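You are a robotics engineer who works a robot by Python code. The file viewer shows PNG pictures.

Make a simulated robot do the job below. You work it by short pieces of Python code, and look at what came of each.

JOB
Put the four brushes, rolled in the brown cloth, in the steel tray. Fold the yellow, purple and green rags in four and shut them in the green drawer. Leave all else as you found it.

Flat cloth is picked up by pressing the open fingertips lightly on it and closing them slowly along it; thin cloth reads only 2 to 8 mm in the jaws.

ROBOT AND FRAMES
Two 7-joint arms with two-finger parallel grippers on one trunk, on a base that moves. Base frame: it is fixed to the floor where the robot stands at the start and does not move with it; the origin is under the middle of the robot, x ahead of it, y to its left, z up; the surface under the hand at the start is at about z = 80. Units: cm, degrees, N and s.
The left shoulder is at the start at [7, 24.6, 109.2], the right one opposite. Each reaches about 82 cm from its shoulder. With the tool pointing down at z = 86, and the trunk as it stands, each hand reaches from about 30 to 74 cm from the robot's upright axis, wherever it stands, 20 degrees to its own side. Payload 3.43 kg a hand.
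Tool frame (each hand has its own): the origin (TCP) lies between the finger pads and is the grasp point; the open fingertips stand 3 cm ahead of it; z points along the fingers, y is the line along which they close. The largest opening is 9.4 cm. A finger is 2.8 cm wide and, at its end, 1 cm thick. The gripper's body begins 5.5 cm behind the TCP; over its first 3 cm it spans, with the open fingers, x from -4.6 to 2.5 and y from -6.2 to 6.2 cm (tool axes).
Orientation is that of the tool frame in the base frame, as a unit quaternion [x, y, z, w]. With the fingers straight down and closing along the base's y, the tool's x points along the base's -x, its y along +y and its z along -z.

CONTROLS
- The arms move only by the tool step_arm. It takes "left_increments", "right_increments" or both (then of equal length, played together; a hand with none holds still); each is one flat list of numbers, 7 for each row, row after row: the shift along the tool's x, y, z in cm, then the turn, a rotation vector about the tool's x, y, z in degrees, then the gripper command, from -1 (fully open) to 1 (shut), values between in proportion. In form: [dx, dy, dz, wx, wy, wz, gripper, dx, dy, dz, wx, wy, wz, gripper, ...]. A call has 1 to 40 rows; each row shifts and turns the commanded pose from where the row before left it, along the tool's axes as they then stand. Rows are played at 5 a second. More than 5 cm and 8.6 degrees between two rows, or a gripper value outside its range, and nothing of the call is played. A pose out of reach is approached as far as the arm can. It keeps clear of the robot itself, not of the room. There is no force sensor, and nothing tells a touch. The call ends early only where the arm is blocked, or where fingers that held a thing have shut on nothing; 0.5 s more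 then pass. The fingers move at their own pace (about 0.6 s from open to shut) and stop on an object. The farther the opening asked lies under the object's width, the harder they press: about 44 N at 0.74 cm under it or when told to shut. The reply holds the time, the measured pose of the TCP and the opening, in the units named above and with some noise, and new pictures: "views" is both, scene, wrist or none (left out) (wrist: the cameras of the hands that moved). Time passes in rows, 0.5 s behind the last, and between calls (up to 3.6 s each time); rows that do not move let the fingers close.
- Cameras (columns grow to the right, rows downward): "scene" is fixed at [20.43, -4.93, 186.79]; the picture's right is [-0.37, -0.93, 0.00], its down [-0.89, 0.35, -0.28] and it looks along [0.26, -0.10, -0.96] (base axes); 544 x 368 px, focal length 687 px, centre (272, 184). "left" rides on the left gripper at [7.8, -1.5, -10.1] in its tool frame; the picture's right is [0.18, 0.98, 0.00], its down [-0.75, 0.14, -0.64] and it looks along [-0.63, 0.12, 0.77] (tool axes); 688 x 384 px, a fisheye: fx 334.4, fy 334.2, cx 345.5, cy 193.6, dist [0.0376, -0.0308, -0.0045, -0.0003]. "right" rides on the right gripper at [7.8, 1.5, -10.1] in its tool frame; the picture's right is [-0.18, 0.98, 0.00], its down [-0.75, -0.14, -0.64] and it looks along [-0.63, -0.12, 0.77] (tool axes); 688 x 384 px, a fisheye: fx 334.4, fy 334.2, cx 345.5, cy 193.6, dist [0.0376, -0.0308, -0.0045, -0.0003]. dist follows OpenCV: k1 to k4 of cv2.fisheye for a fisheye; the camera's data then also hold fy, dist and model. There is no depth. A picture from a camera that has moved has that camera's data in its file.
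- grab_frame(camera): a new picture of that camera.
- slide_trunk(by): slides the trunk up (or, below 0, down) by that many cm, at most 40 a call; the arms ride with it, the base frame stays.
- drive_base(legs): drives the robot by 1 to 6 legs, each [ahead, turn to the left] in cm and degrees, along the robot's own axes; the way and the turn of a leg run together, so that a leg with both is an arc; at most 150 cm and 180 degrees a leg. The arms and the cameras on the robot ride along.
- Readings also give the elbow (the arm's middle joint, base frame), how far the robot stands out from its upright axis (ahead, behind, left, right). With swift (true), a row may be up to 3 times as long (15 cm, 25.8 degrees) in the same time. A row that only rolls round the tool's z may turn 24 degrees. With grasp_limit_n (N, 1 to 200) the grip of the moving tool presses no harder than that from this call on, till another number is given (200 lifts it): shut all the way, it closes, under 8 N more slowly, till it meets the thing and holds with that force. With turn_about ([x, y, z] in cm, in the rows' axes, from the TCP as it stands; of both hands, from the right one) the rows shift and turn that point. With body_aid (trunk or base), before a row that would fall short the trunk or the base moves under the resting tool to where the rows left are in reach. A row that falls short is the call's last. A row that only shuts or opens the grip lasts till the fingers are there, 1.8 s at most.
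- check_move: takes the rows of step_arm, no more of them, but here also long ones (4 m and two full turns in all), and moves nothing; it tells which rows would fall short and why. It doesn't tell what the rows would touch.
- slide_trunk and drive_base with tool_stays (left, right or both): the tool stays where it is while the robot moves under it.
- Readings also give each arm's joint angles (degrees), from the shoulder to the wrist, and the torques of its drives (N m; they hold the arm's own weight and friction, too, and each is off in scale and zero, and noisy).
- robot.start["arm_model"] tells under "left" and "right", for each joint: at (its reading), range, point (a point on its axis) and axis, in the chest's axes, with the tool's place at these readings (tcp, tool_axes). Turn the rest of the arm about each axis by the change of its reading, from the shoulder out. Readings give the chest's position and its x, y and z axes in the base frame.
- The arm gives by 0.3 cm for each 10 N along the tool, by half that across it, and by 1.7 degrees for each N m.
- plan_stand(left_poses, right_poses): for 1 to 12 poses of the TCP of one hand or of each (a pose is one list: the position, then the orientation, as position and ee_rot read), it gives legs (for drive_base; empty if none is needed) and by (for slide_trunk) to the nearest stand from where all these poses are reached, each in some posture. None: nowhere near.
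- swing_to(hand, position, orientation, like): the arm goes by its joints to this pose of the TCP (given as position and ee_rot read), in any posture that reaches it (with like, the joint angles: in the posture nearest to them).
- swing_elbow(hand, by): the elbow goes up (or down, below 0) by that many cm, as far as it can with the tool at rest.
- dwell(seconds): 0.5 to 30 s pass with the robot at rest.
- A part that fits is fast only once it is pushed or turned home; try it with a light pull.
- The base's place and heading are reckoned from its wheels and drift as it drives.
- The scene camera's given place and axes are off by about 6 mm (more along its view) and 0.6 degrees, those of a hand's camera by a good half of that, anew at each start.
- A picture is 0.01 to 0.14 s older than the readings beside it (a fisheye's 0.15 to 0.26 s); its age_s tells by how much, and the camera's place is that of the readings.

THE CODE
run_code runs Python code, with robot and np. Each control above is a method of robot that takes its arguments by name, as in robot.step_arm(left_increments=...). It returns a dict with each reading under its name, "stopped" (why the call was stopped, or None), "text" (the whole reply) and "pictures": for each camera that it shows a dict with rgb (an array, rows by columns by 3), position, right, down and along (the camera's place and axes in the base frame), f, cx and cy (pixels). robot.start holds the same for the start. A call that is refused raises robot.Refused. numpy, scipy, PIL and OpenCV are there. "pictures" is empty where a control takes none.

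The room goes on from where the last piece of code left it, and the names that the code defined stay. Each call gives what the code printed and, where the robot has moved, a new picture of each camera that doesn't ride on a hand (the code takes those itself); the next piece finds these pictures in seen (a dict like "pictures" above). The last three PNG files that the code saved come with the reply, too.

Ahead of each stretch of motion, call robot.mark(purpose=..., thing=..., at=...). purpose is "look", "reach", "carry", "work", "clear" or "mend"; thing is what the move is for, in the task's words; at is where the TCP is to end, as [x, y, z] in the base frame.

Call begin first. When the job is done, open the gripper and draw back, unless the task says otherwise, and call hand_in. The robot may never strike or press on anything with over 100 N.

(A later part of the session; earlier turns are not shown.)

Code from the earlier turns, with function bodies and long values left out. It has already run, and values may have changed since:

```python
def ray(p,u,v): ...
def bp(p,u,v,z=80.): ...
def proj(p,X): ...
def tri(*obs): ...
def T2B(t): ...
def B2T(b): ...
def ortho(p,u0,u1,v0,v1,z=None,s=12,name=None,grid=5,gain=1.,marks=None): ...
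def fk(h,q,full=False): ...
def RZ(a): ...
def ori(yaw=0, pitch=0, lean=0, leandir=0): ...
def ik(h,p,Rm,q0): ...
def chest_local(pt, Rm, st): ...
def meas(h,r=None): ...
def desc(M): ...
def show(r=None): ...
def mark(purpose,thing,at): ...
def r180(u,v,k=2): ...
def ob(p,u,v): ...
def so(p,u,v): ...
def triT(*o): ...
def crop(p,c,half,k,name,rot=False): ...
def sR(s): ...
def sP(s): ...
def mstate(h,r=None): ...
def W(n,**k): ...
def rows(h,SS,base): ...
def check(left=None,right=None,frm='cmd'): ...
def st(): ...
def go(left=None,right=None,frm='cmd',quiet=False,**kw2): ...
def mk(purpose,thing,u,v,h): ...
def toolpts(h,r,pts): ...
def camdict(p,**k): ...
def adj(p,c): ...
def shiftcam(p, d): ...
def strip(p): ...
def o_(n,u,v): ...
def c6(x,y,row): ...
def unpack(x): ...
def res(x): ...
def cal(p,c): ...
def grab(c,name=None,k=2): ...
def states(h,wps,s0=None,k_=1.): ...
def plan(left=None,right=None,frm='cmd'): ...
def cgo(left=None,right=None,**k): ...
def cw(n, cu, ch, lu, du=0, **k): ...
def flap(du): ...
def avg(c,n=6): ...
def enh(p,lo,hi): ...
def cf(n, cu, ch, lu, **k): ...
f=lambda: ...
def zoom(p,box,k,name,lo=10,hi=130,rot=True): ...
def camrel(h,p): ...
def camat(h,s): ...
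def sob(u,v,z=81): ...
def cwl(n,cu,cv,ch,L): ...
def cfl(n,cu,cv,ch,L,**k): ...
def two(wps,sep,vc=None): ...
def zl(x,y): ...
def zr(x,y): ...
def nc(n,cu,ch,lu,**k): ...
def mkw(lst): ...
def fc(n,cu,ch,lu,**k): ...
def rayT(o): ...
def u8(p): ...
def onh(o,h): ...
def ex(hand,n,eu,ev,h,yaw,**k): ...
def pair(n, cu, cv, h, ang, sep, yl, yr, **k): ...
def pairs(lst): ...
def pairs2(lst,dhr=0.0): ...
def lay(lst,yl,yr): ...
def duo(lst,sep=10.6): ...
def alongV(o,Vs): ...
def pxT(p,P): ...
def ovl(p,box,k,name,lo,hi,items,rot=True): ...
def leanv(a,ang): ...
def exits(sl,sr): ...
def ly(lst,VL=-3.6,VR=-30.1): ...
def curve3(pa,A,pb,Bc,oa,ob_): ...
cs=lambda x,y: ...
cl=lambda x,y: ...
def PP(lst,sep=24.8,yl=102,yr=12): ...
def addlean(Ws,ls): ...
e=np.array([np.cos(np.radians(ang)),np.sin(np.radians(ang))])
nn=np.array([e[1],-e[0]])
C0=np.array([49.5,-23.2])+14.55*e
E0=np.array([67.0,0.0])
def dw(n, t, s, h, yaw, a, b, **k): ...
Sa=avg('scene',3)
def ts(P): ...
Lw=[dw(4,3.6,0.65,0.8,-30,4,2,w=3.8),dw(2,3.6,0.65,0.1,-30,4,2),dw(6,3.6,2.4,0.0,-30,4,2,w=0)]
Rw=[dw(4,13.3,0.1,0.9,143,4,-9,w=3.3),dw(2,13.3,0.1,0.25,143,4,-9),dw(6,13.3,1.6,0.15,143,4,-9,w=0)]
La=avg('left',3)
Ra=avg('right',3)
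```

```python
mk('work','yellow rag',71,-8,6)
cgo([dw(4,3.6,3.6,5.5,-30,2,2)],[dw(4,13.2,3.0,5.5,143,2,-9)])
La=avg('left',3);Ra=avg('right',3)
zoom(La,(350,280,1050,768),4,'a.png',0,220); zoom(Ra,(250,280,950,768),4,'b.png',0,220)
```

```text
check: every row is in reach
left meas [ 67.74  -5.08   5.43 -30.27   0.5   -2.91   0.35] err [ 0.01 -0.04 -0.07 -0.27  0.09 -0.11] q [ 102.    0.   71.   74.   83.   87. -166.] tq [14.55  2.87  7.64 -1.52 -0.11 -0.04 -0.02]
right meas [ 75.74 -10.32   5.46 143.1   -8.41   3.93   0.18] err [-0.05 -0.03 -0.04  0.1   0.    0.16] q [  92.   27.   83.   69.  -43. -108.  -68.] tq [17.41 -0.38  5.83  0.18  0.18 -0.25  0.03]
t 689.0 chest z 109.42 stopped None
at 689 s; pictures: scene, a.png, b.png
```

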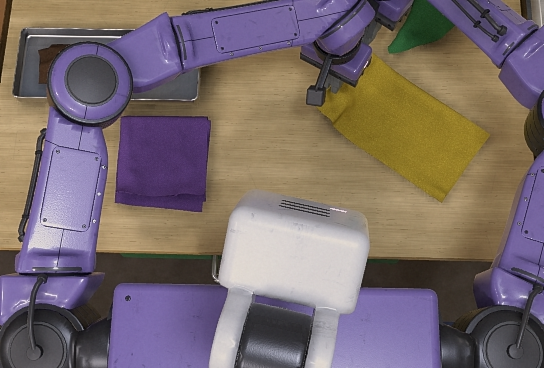

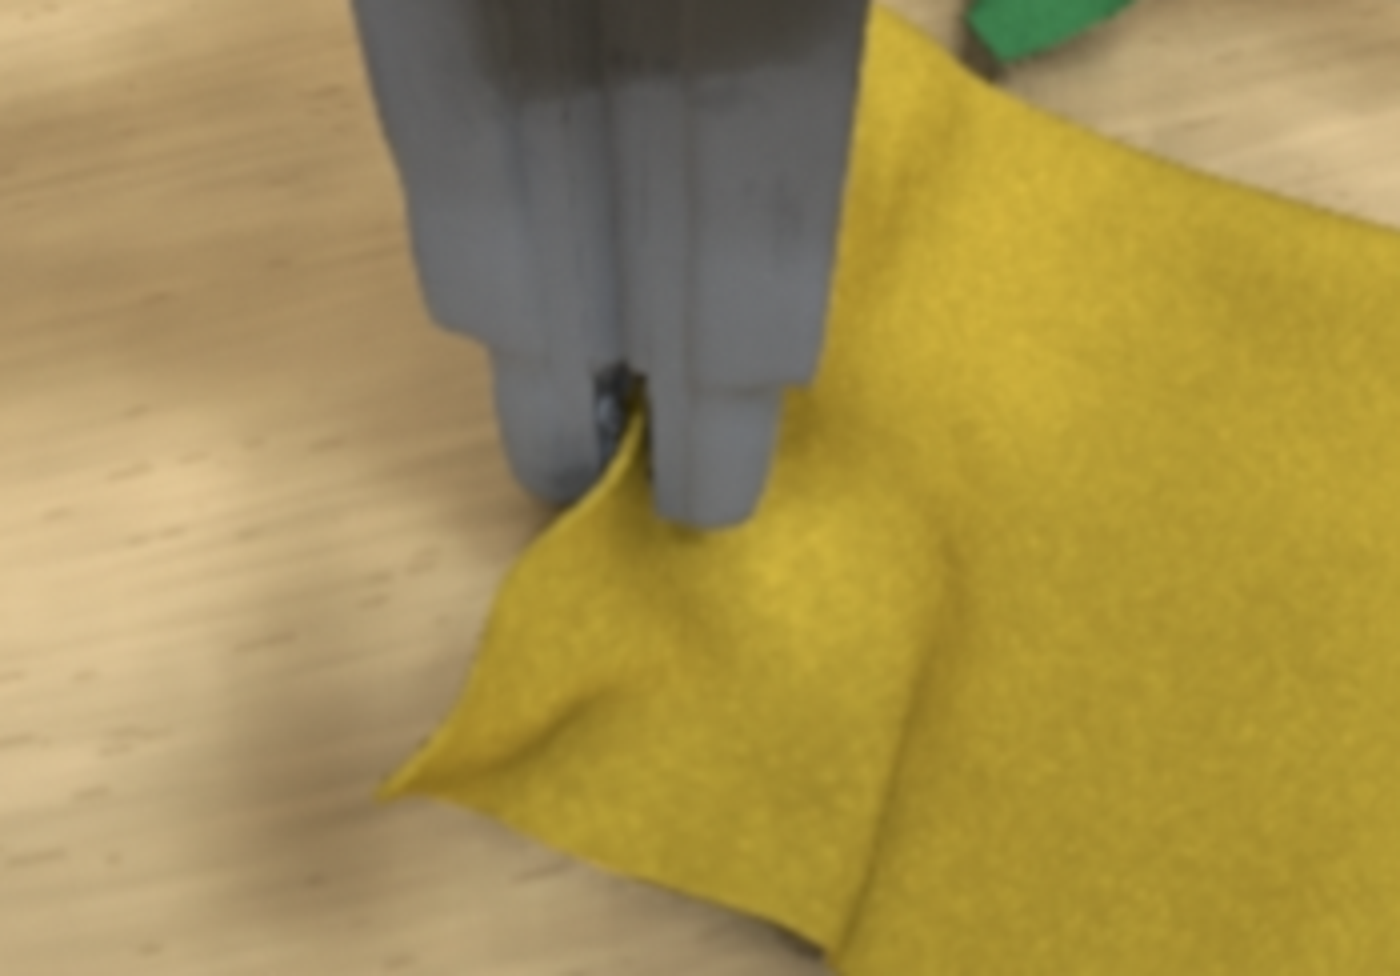

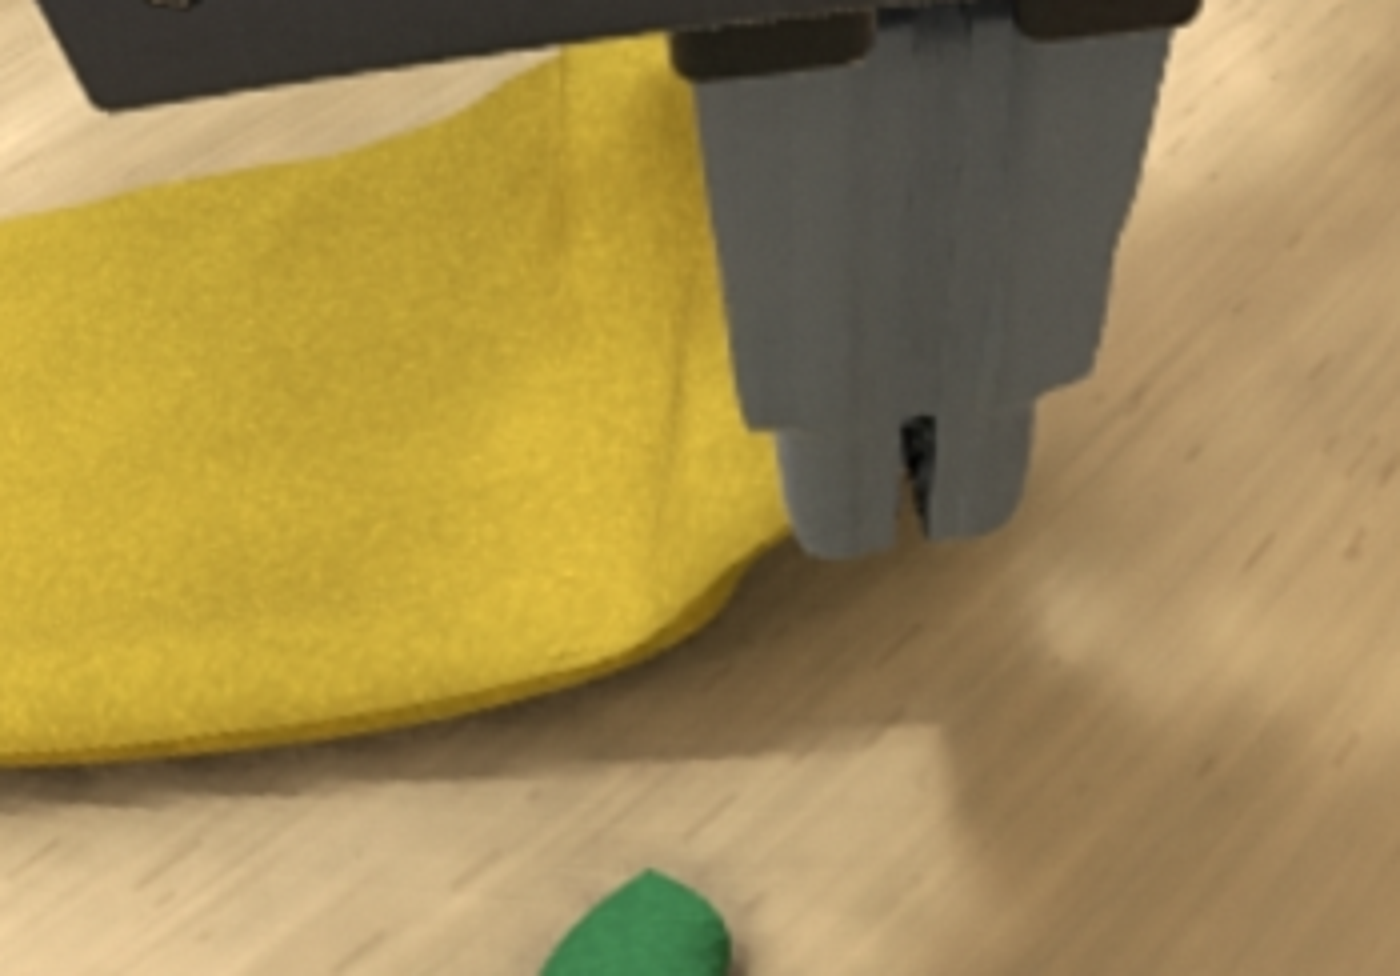

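```python
mk('work','yellow rag',56,-26,3)
arc=[(3,7.5,10.2),(4,14,12.2),(4,20.5,10.2),(3,25.3,6.2),(2,27.4,3.2)]
cgo([dw(n,3.7,s,h,-32,0,2) for n,s,h in arc],[dw(n,13.5,s,h,143,0,-9) for n,s,h in arc])
La=avg('left',3);Ra=avg('right',3)
zoom(La,(150,230,1050,768),3,'a.png',0,220); zoom(Ra,(350,230,1250,768),3,'b.png',0,220)
```

```text
check: left hand would fall short: row 12, 13, 14, 15, 16 (row 12: joint 2 at its end (1 is at the shoulder); short by 0.8 cm and 0.0 degrees; no clear posture reaches the last pose from here; it does with the tool turned by [-15.0, 3.0, 0.0] degrees about the base axes; with body_aid the robot looks for a place from which the rows are in reach)
Traceback (most recent call last):
  File "code187", line 3, in <module>
    cgo([dw(n,3.7,s,h,-32,0,2) for n,s,h in arc],[dw(n,13.5,s,h,143,0,-9) for n,s,h in arc])
    ~~~^^^^^^^^^^^^^^^^^^^^^^^^^^^^^^^^^^^^^^^^^^^^^^^^^^^^^^^^^^^^^^^^^^^^^^^^^^^^^^^^^^^^^
  File "code13", line 32, in cgo
    if 'every row is in reach' not in r['text']: raise RuntimeError('not in reach')
                                                 ^^^^^^^^^^^^^^^^^^^^^^^^^^^^^^^^^^
RuntimeError: not in reach
at 689 s; pictures: scene
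```

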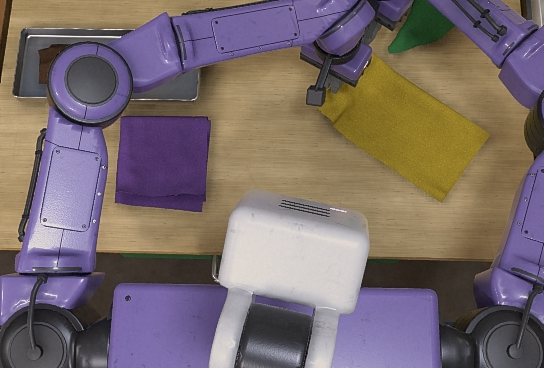

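```python
arc2=arc+[(2,28.0,1.3)]
for a,b in ((0,14),(6,10),(8,12),(10,12),(12,14)):
    f=[0.2,0.5,0.8,1,1,1]
    print(a,b,end=' ')
    r=robot.check_move(**plan([dw(n,3.7,s,h,-32,a*k,2+(b-2)*k) for (n,s,h),k in zip(arc2,f)],[dw(n,13.5,s,h,143,0,-9+4*k) for (n,s,h),k in zip(arc2,f)])[1]); print(r['text'][:150])
```

```text
0 14 left hand would fall short: row 15, 16, 17 (row 15: joint 2 at its end (1 is at the shoulder); short by 1.6 cm and 0.0 degrees; no clear posture reach
6 10 left hand would fall short: row 16, 17, 18 (row 16: joint 2 at its end (1 is at the shoulder); short by 1.5 cm and 0.0 degrees; no clear posture reach
8 12 left hand would fall short: row 18 (row 18: the arm would meet the robot's body; short by 0.7 cm and 0.0 degrees; the last pose is in reach with the t
10 12 every row is in reach
12 14 every row is in reach
at 689 s; pictures: scene
```

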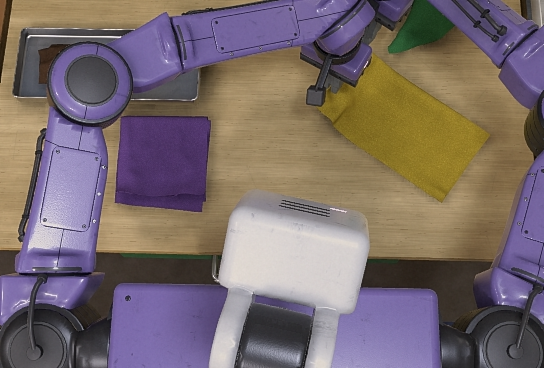

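```python
a,b=11,13; f=[0.2,0.5,0.8,1,1]
cgo([dw(n,3.7,s,h,-32,a*k,2+(b-2)*k) for (n,s,h),k in zip(arc,f)],[dw(n,13.5,s,h,143,0,-9+4*k) for (n,s,h),k in zip(arc,f)])
La=avg('left',3);Ra=avg('right',3)
zoom(La,(150,230,1050,768),3,'a.png',0,220); zoom(Ra,(350,230,1250,768),3,'b.png',0,220)
```

```text
check: every row is in reach
left meas [ 53.61 -24.23   3.09 -32.13   3.74 -16.34   0.35] err [ 0.02 -0.05 -0.11 -0.13 -0.11  0.24] q [  96.  -22.   76.   72.   76.   71. -138.] tq [10.24  1.03  7.97 -0.51  0.04 -0.12  0.03]
right meas [ 61.41 -30.07   3.15 143.37  -4.22   3.28   0.17] err [-0.04 -0.03 -0.05  0.37 -0.21  0.3 ] q [  94.   76.   79.  112.  -55. -102.  -76.] tq [ 9.78 -0.68  6.64  0.39 -0.46 -0.2  -0.06]
t 692.7 chest z 109.25 stopped None
at 693 s; pictures: scene, a.png, b.png
```

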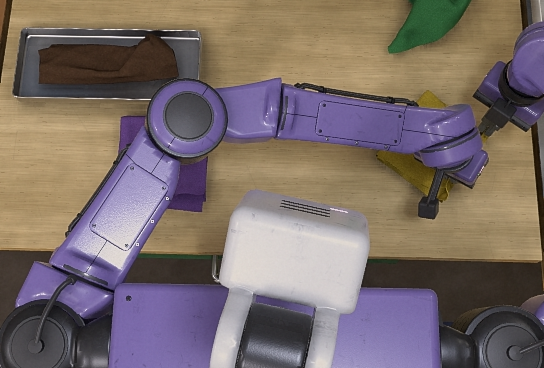

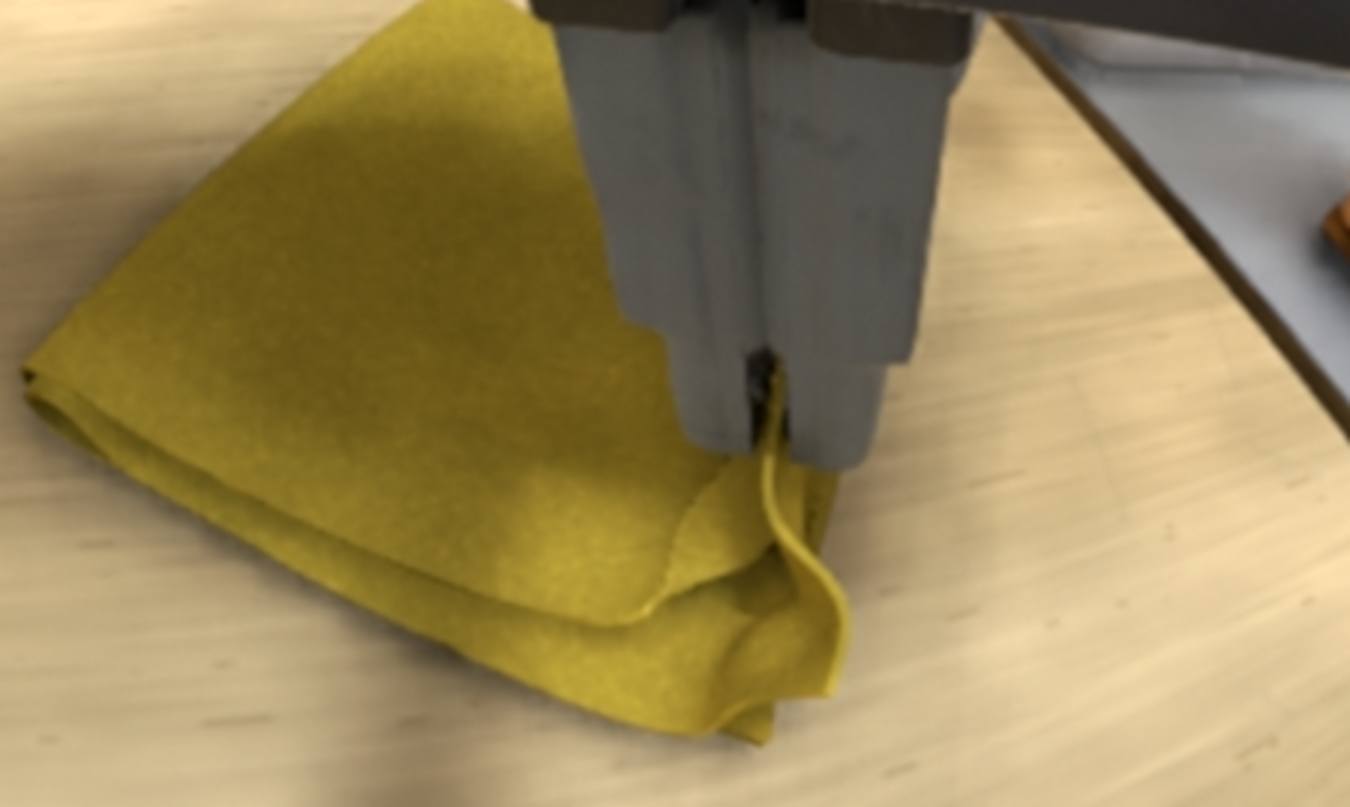

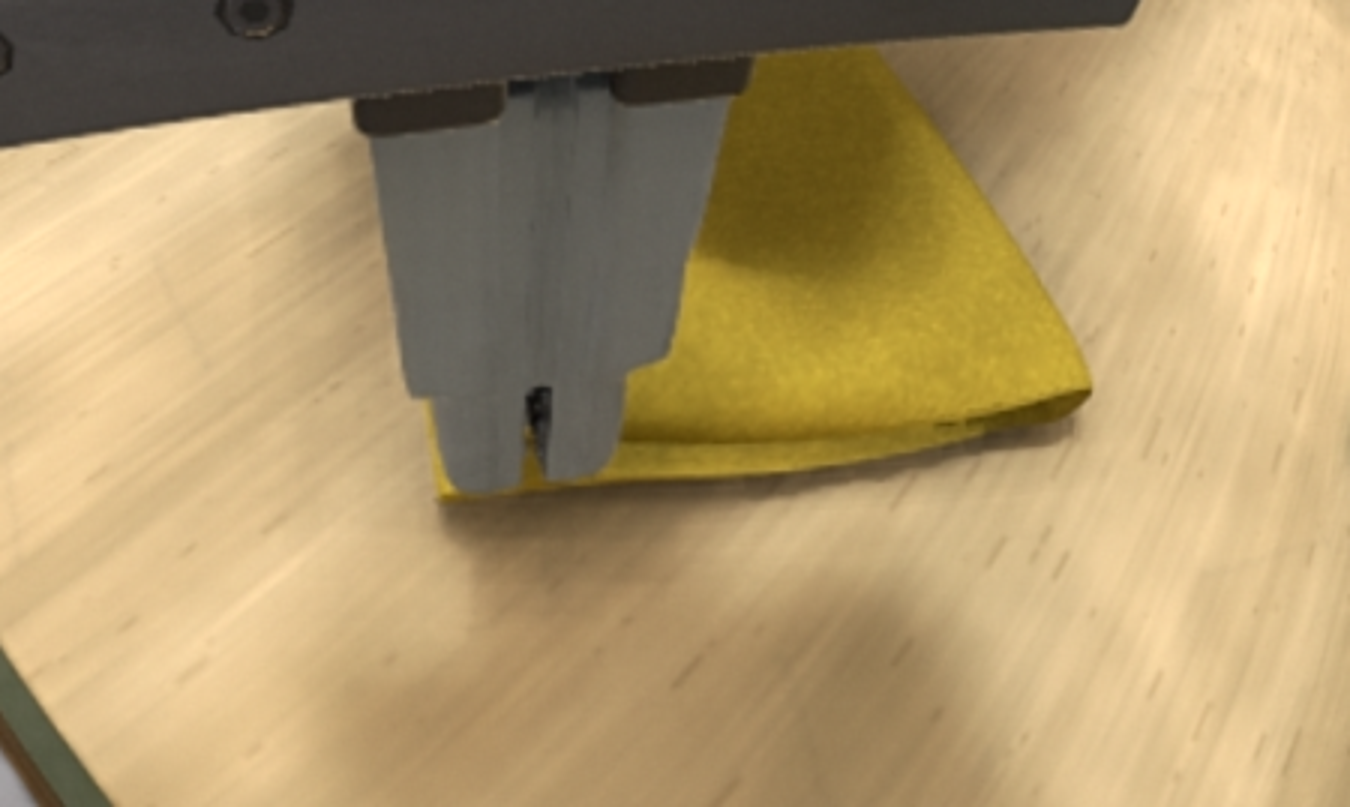

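```python
mk('work','yellow rag',56,-27,1.2)
Lw=[dw(3,3.7,27.6,1.3,-32,11,13),dw(3,3.7,28.5,1.4,-32,14,14,w=2.8),dw(3,3.7,28.0,5.5,-32,14,14)]
Rw=[dw(3,13.9,28.0,1.2,143,0,-5),dw(3,13.9,29.1,1.3,143,0,-5,w=2.6),dw(3,14.5,29.1,6,143,0,-5)]
cgo(Lw,Rw)
La=avg('left',4);Ra=avg('right',4)
zoom(La,(250,230,1050,768),3,'a.png',0,220); zoom(Ra,(350,230,1250,768),3,'b.png',0,220)
```

```text
check: every row is in reach
left meas [ 53.23 -24.67   5.34 -31.83   2.98 -19.18   2.84] err [-0.01 -0.01 -0.16  0.17  0.13  0.41] q [  97.  -20.   79.   75.   76.   71. -137.] tq [11.34  2.93  8.41 -1.06 -0.16 -0.2  -0.05]
right meas [ 61.16 -32.08   5.89 143.21  -4.02   3.04   2.64] err [-0.07 -0.08 -0.11  0.21 -0.01  0.05] q [  98.   79.   79.  112.  -51. -107.  -76.] tq [10.03 -2.66  6.86  0.5   0.12 -0.29  0.04]
t 695.1 chest z 109.24 stopped None
at 695 s; pictures: scene, a.png, b.png
```

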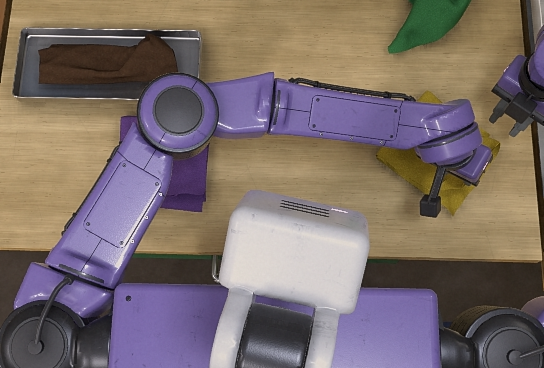

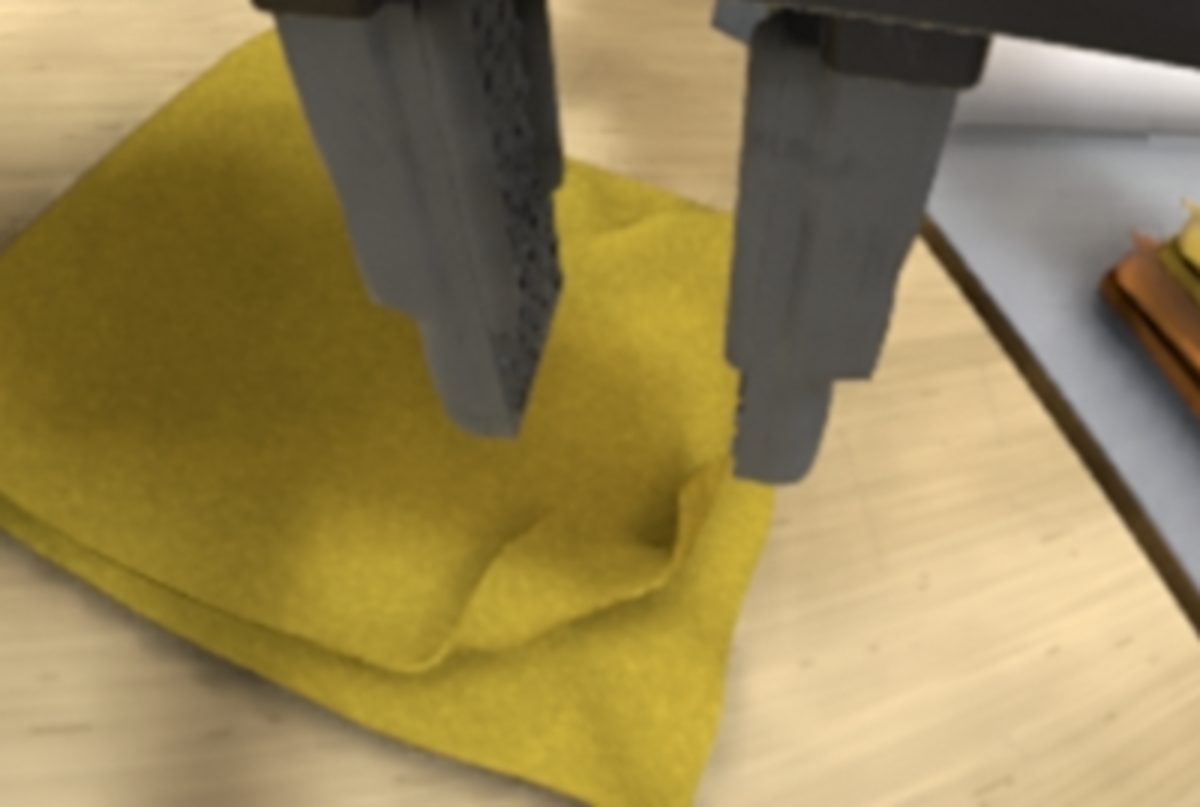

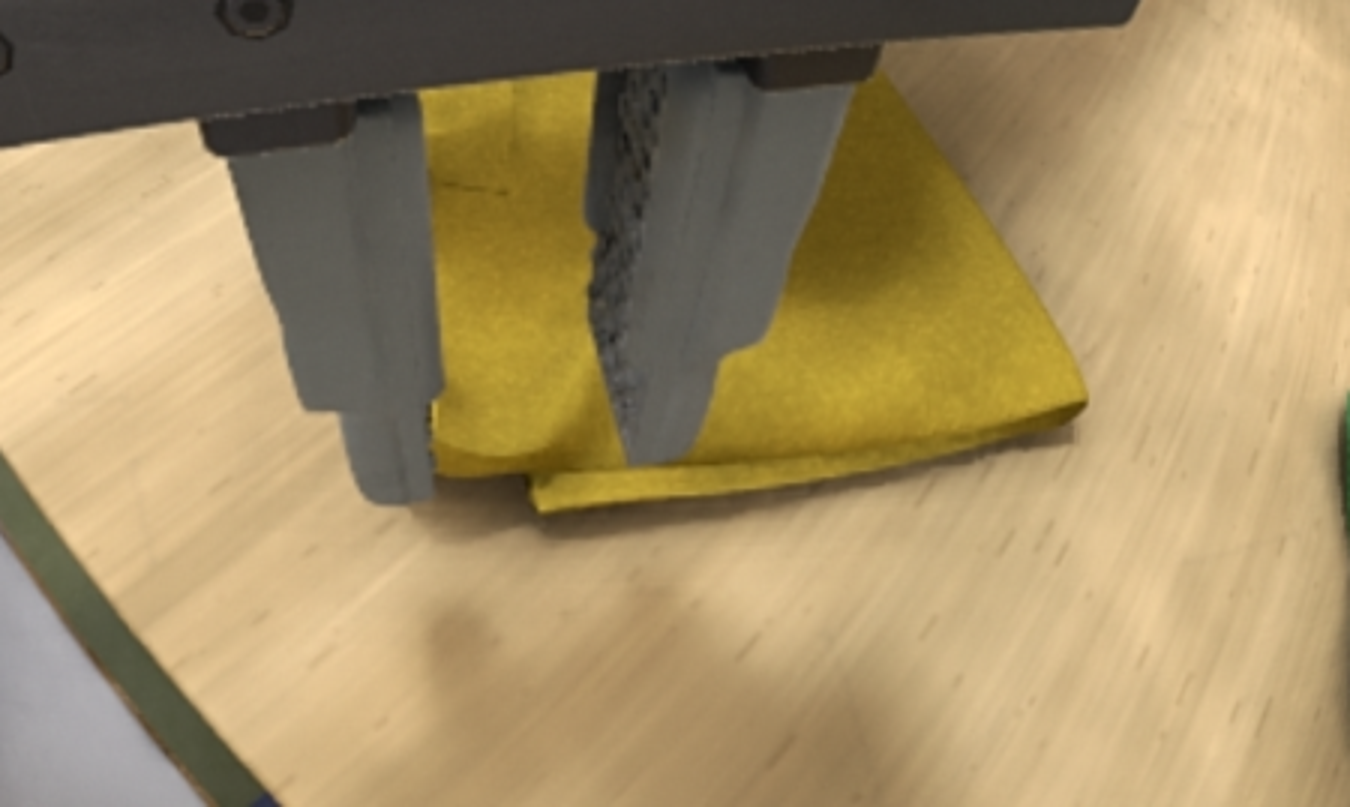

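```python
La=avg('left',10);Ra=avg('right',10)
zoom(La,(480,490,800,720),8,'a.png',20,150); zoom(Ra,(600,270,780,450),12,'b.png',40,220)
ortho(enh(La,20,170),44,62,-33,-15,z=81.0,s=50,grid=1,name='c.png')
```

```text
at 695 s; pictures: a.png, b.png, c.png
```

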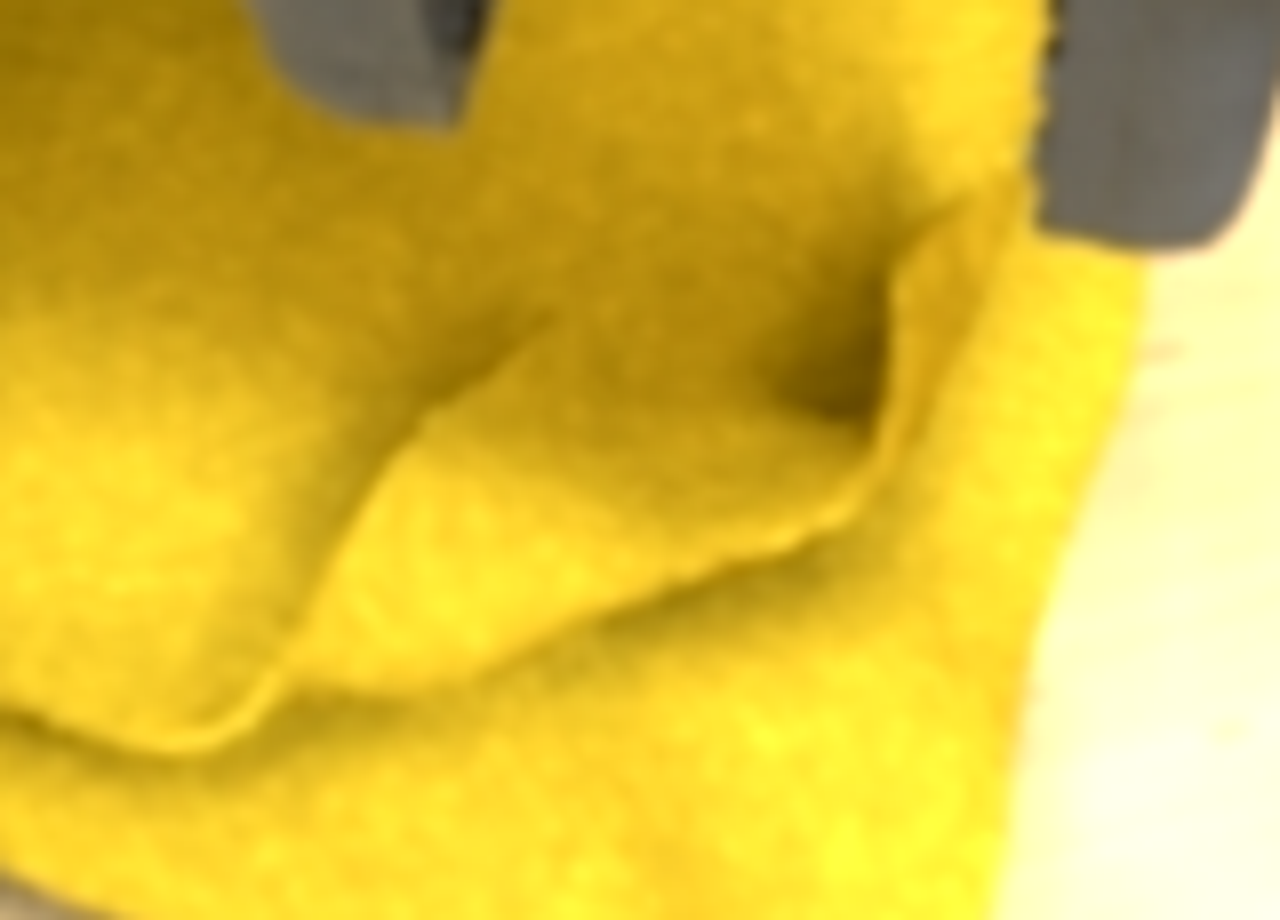

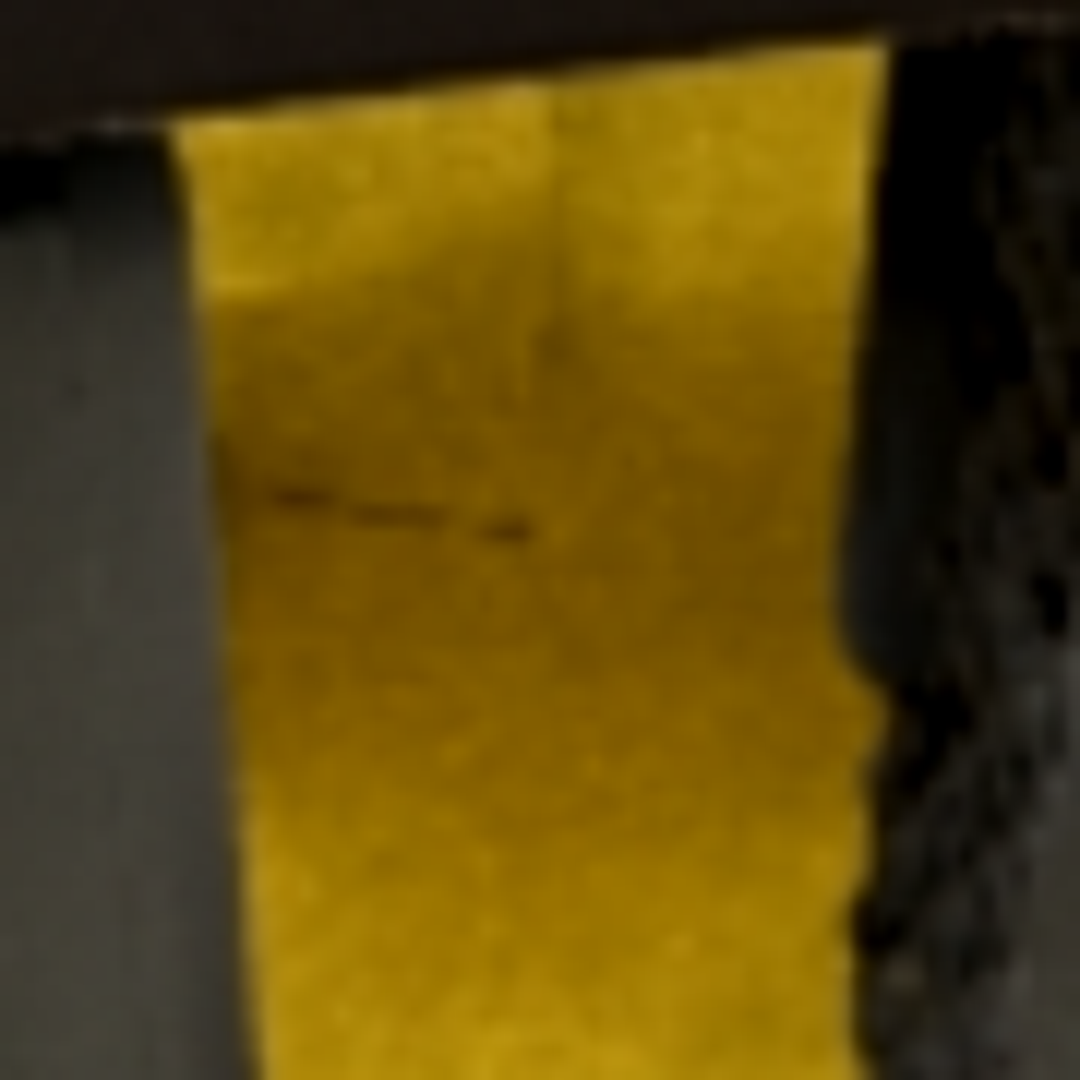

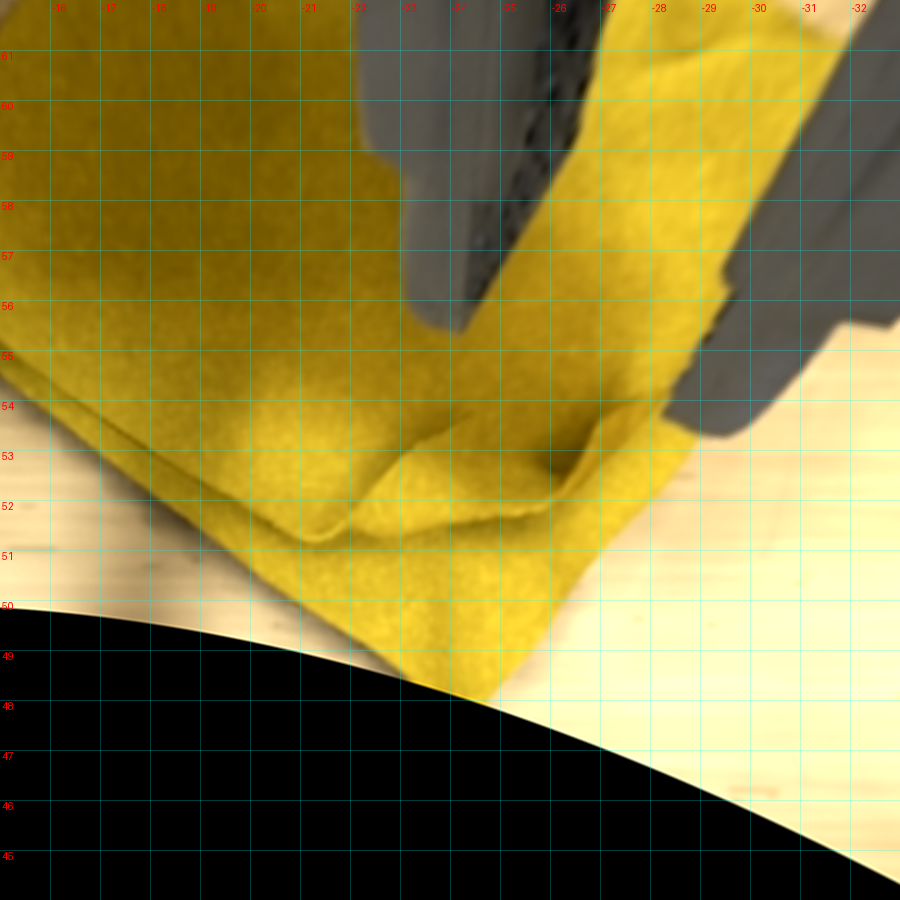

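```python
print('tip',triT(ob(La,618.75,570),ob(Ra,688.3,358.3)))
print('kink',triT(ob(La,480+430/4,490+420/4),ob(Ra,600+550/6,270+340/6)))
Sa=avg('scene',4); zoom(Sa,(820,320,1000,450),12,'a.png',10,200,rot=False)
```

```text
tip (array([ 54.06, -24.63,  80.39]), [0.09, 0.09])
kink (array([ 53.21, -23.42,  80.79]), [0.03, 0.03])
at 695 s; pictures: a.png
```

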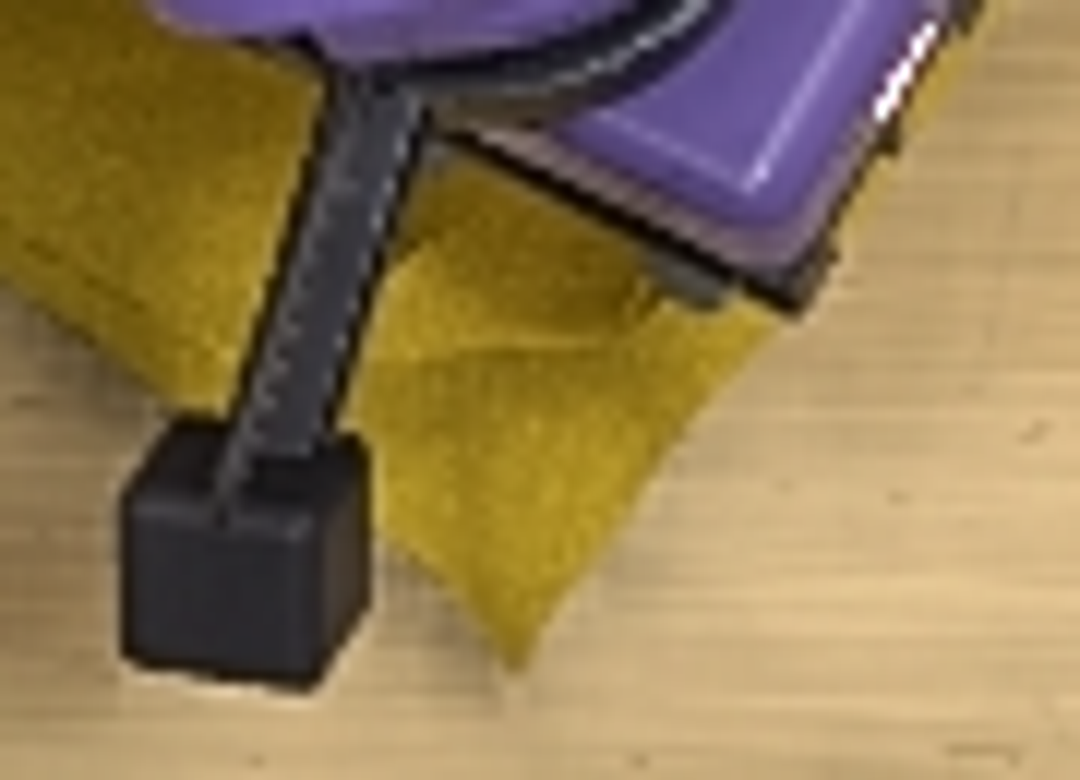

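```python
mk('mend','yellow rag',56.3,-24.4,2)
cgo([W(4,u=53.5,v=-14,h=11,lu=2,lv=-8,yaw=-20),W(7,u=58,v=10,h=22,lu=0,lv=0,yaw=20,w=4)],[W(4,u=60,v=-29,h=5,yaw=120,lu=0,lv=0,w=0),W(5,u=56.4,v=-24.3,h=2,yaw=92),W(2,h=0.68)],quiet=True)
mk('mend','yellow rag',49.5,-24.7,0.6)
cgo(right=[W(9,u=49.4,v=-24.7,h=0.6,lu=-6),W(3,u=50,h=5.5)])
Sa=avg('scene',4);Ra=avg('right',5); zoom(Sa,(720,160,1040,450),7,'a.png',10,200,rot=False); zoom(Ra,(450,230,1250,768),3,'b.png',0,220)
```

```text
check: every row is in reach
check: every row is in reach
left meas [57.97  9.94 21.9  20.01 -0.04  0.11  4.04] err [-0.03 -0.06 -0.1   0.01 -0.04  0.11] q [ 125.   33.   79.  110.   86.  107. -120.] tq [11.    1.14  7.37 -2.49 -0.14 -0.06  0.  ]
right meas [ 49.96 -24.77   5.47  92.11  -6.04  -0.09   0.  ] err [-0.04 -0.07 -0.03  0.11 -0.04 -0.09] q [ 104.   86.   72.  139.  -52. -110.   -3.] tq [ 6.92 -2.93  5.37  0.56  0.13 -0.28  0.02]
t 701.2 chest z 108.91 stopped None
at 701 s; pictures: scene, a.png, b.png
```

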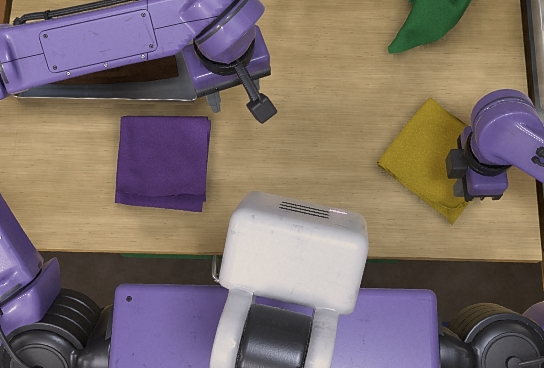

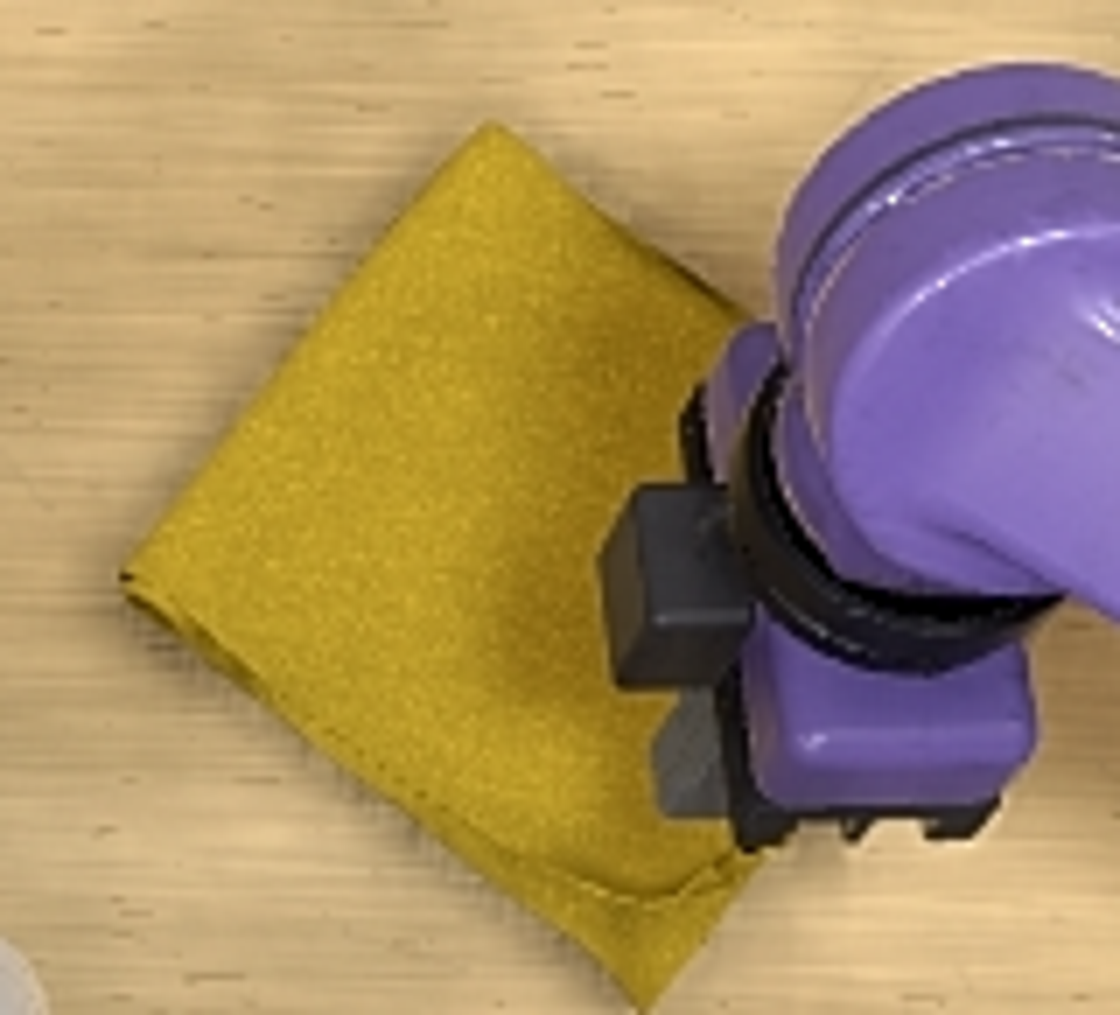

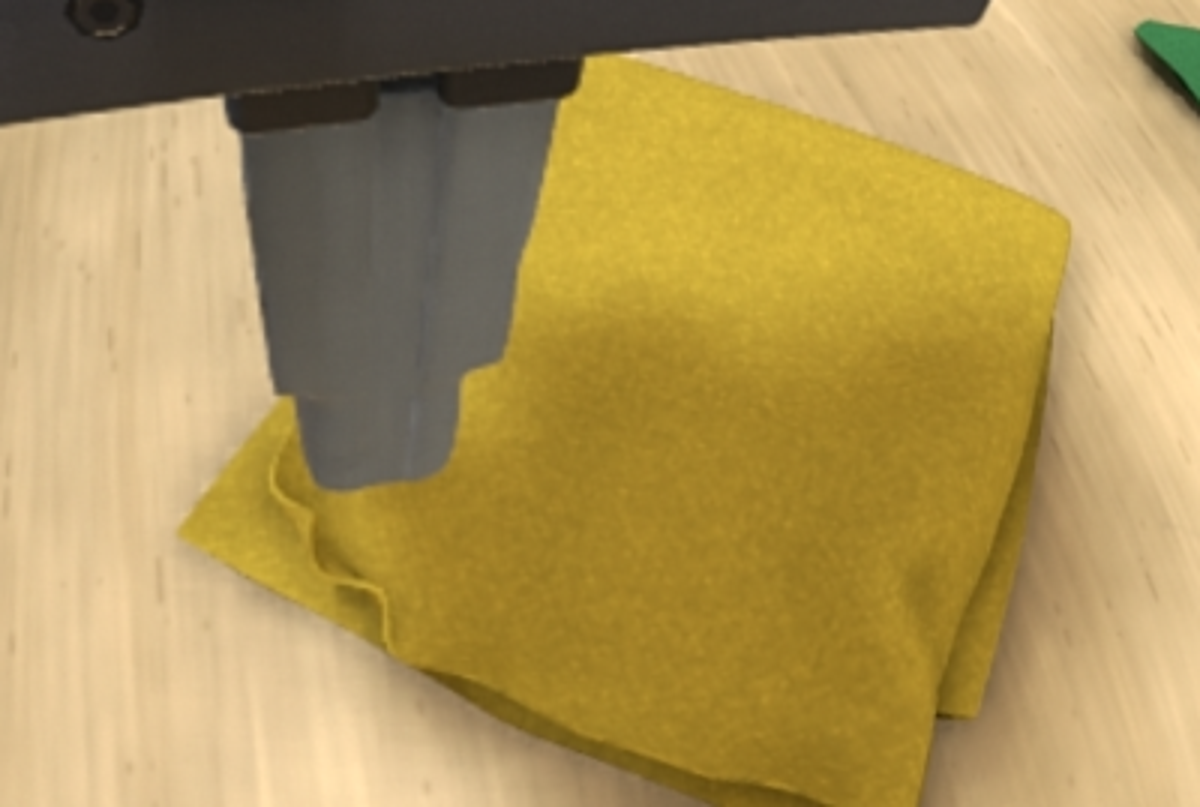

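```python
Ra=avg('right',8); zoom(Ra,(550,480,790,700),10,'b.png',20,200)
ortho(enh(Ra,20,200),43,59,-34,-18,z=80.6,s=50,grid=1,name='c.png')
ortho(enh(Sa,10,200),43,59,-34,-18,z=80.6,s=50,grid=1,name='a.png')
```

```text
at 701 s; pictures: b.png, c.png, a.png
```

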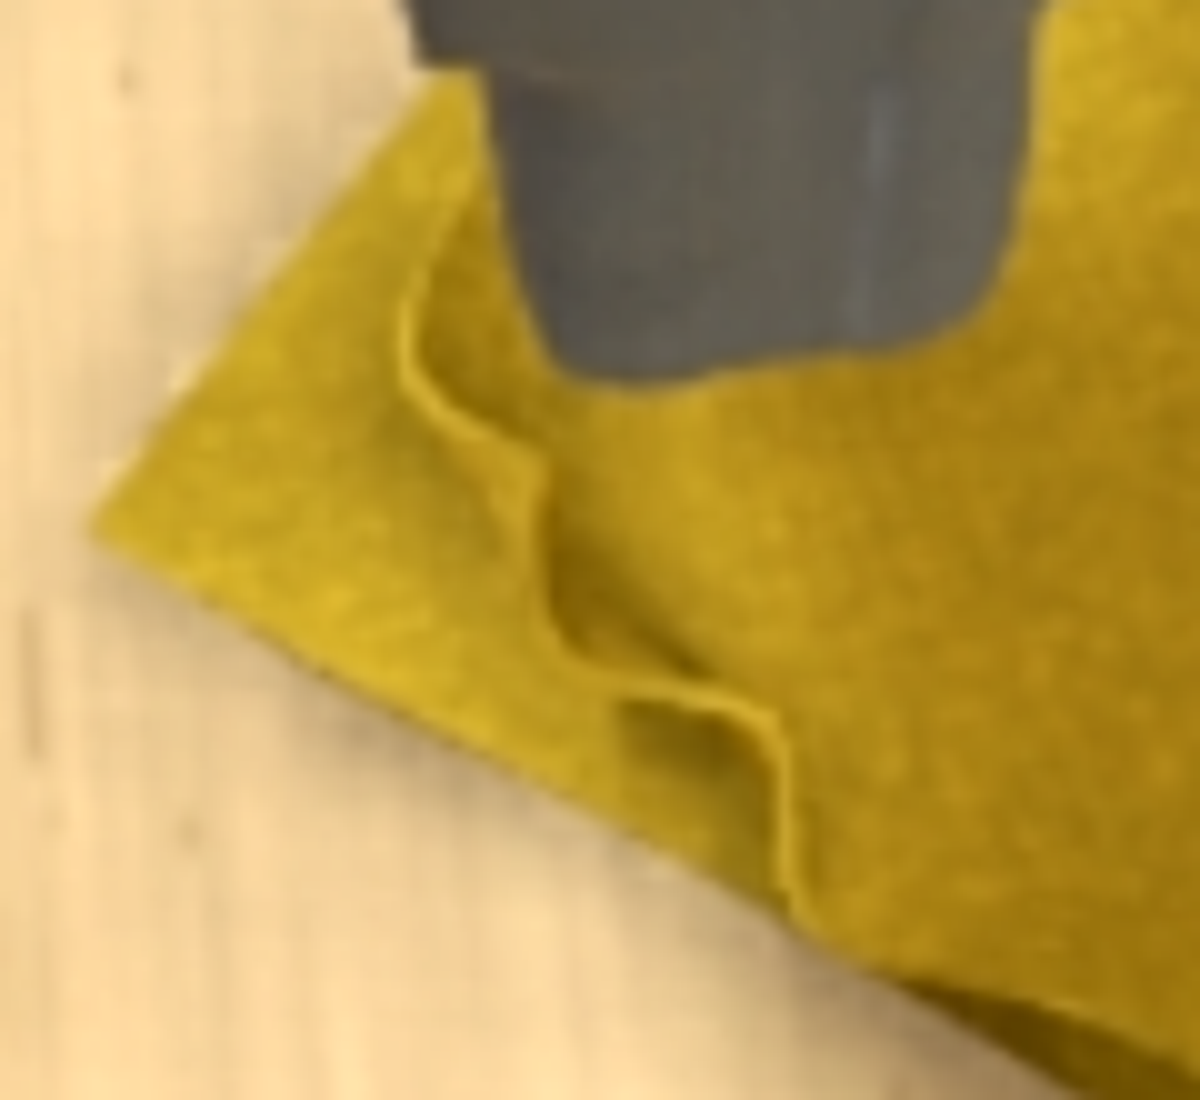

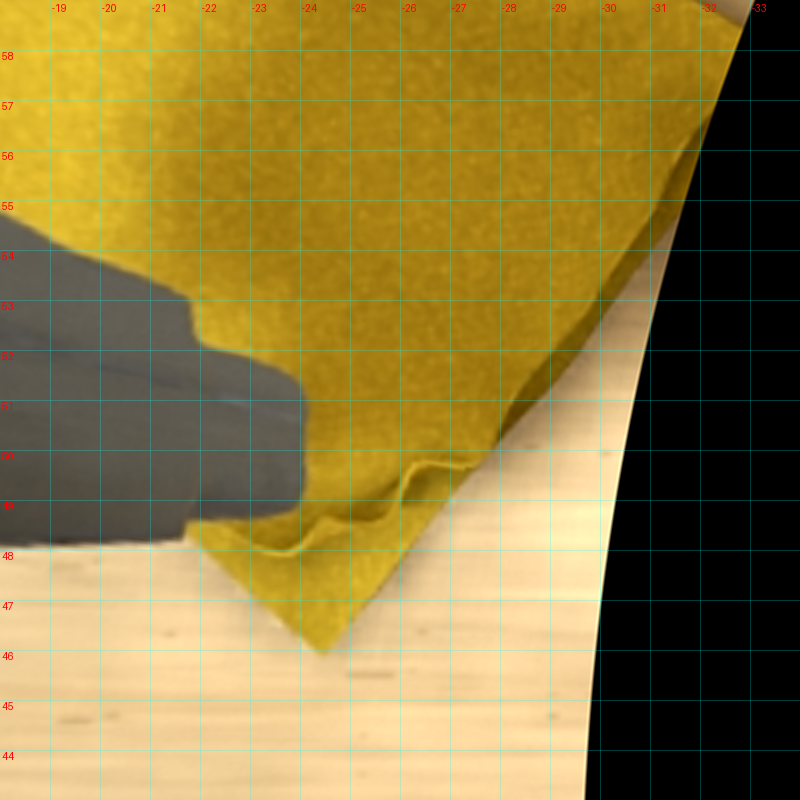

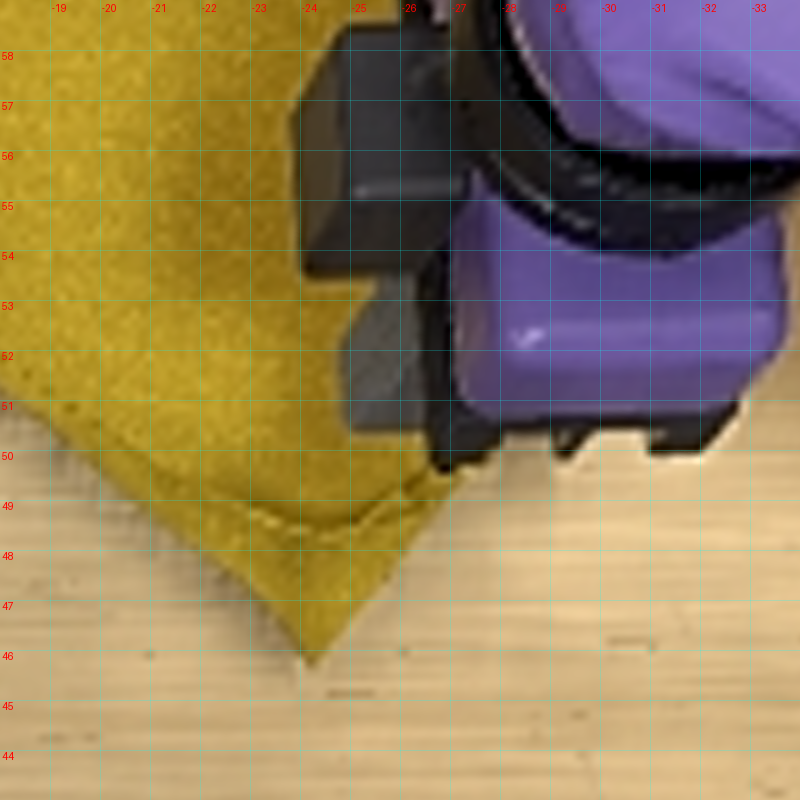

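```python
mk('mend','yellow rag',47.7,-24.6,0.5)
cgo(right=[W(3,u=50.6,v=-24.8,h=1.05,lu=-7),W(5,u=47.5,v=-24.6,h=0.95,lu=-11),W(2,h=0.4),W(4,u=50,h=6,lu=-6)])
Ra=avg('right',5); zoom(Ra,(450,330,1050,768),4,'b.png',0,220)
```

```text
check: every row is in reach
left meas [57.97  9.95 21.91 20.01 -0.04  0.11  4.04] err [-0.03 -0.05 -0.09  0.01 -0.04  0.11] q [ 125.   33.   79.  110.   86.  107. -120.] tq [11.06  1.16  7.3  -2.45 -0.16 -0.03 -0.01]
right meas [ 49.9  -24.65   5.95  92.11  -6.11   0.23   0.  ] err [-0.1  -0.05 -0.05  0.11 -0.11  0.23] q [ 107.   86.   71.  139.  -50. -111.   -3.] tq [ 6.98 -3.38  5.14  0.36  0.11 -0.3   0.02]
t 704.5 chest z 108.91 stopped None
at 704 s; pictures: scene, b.png
```

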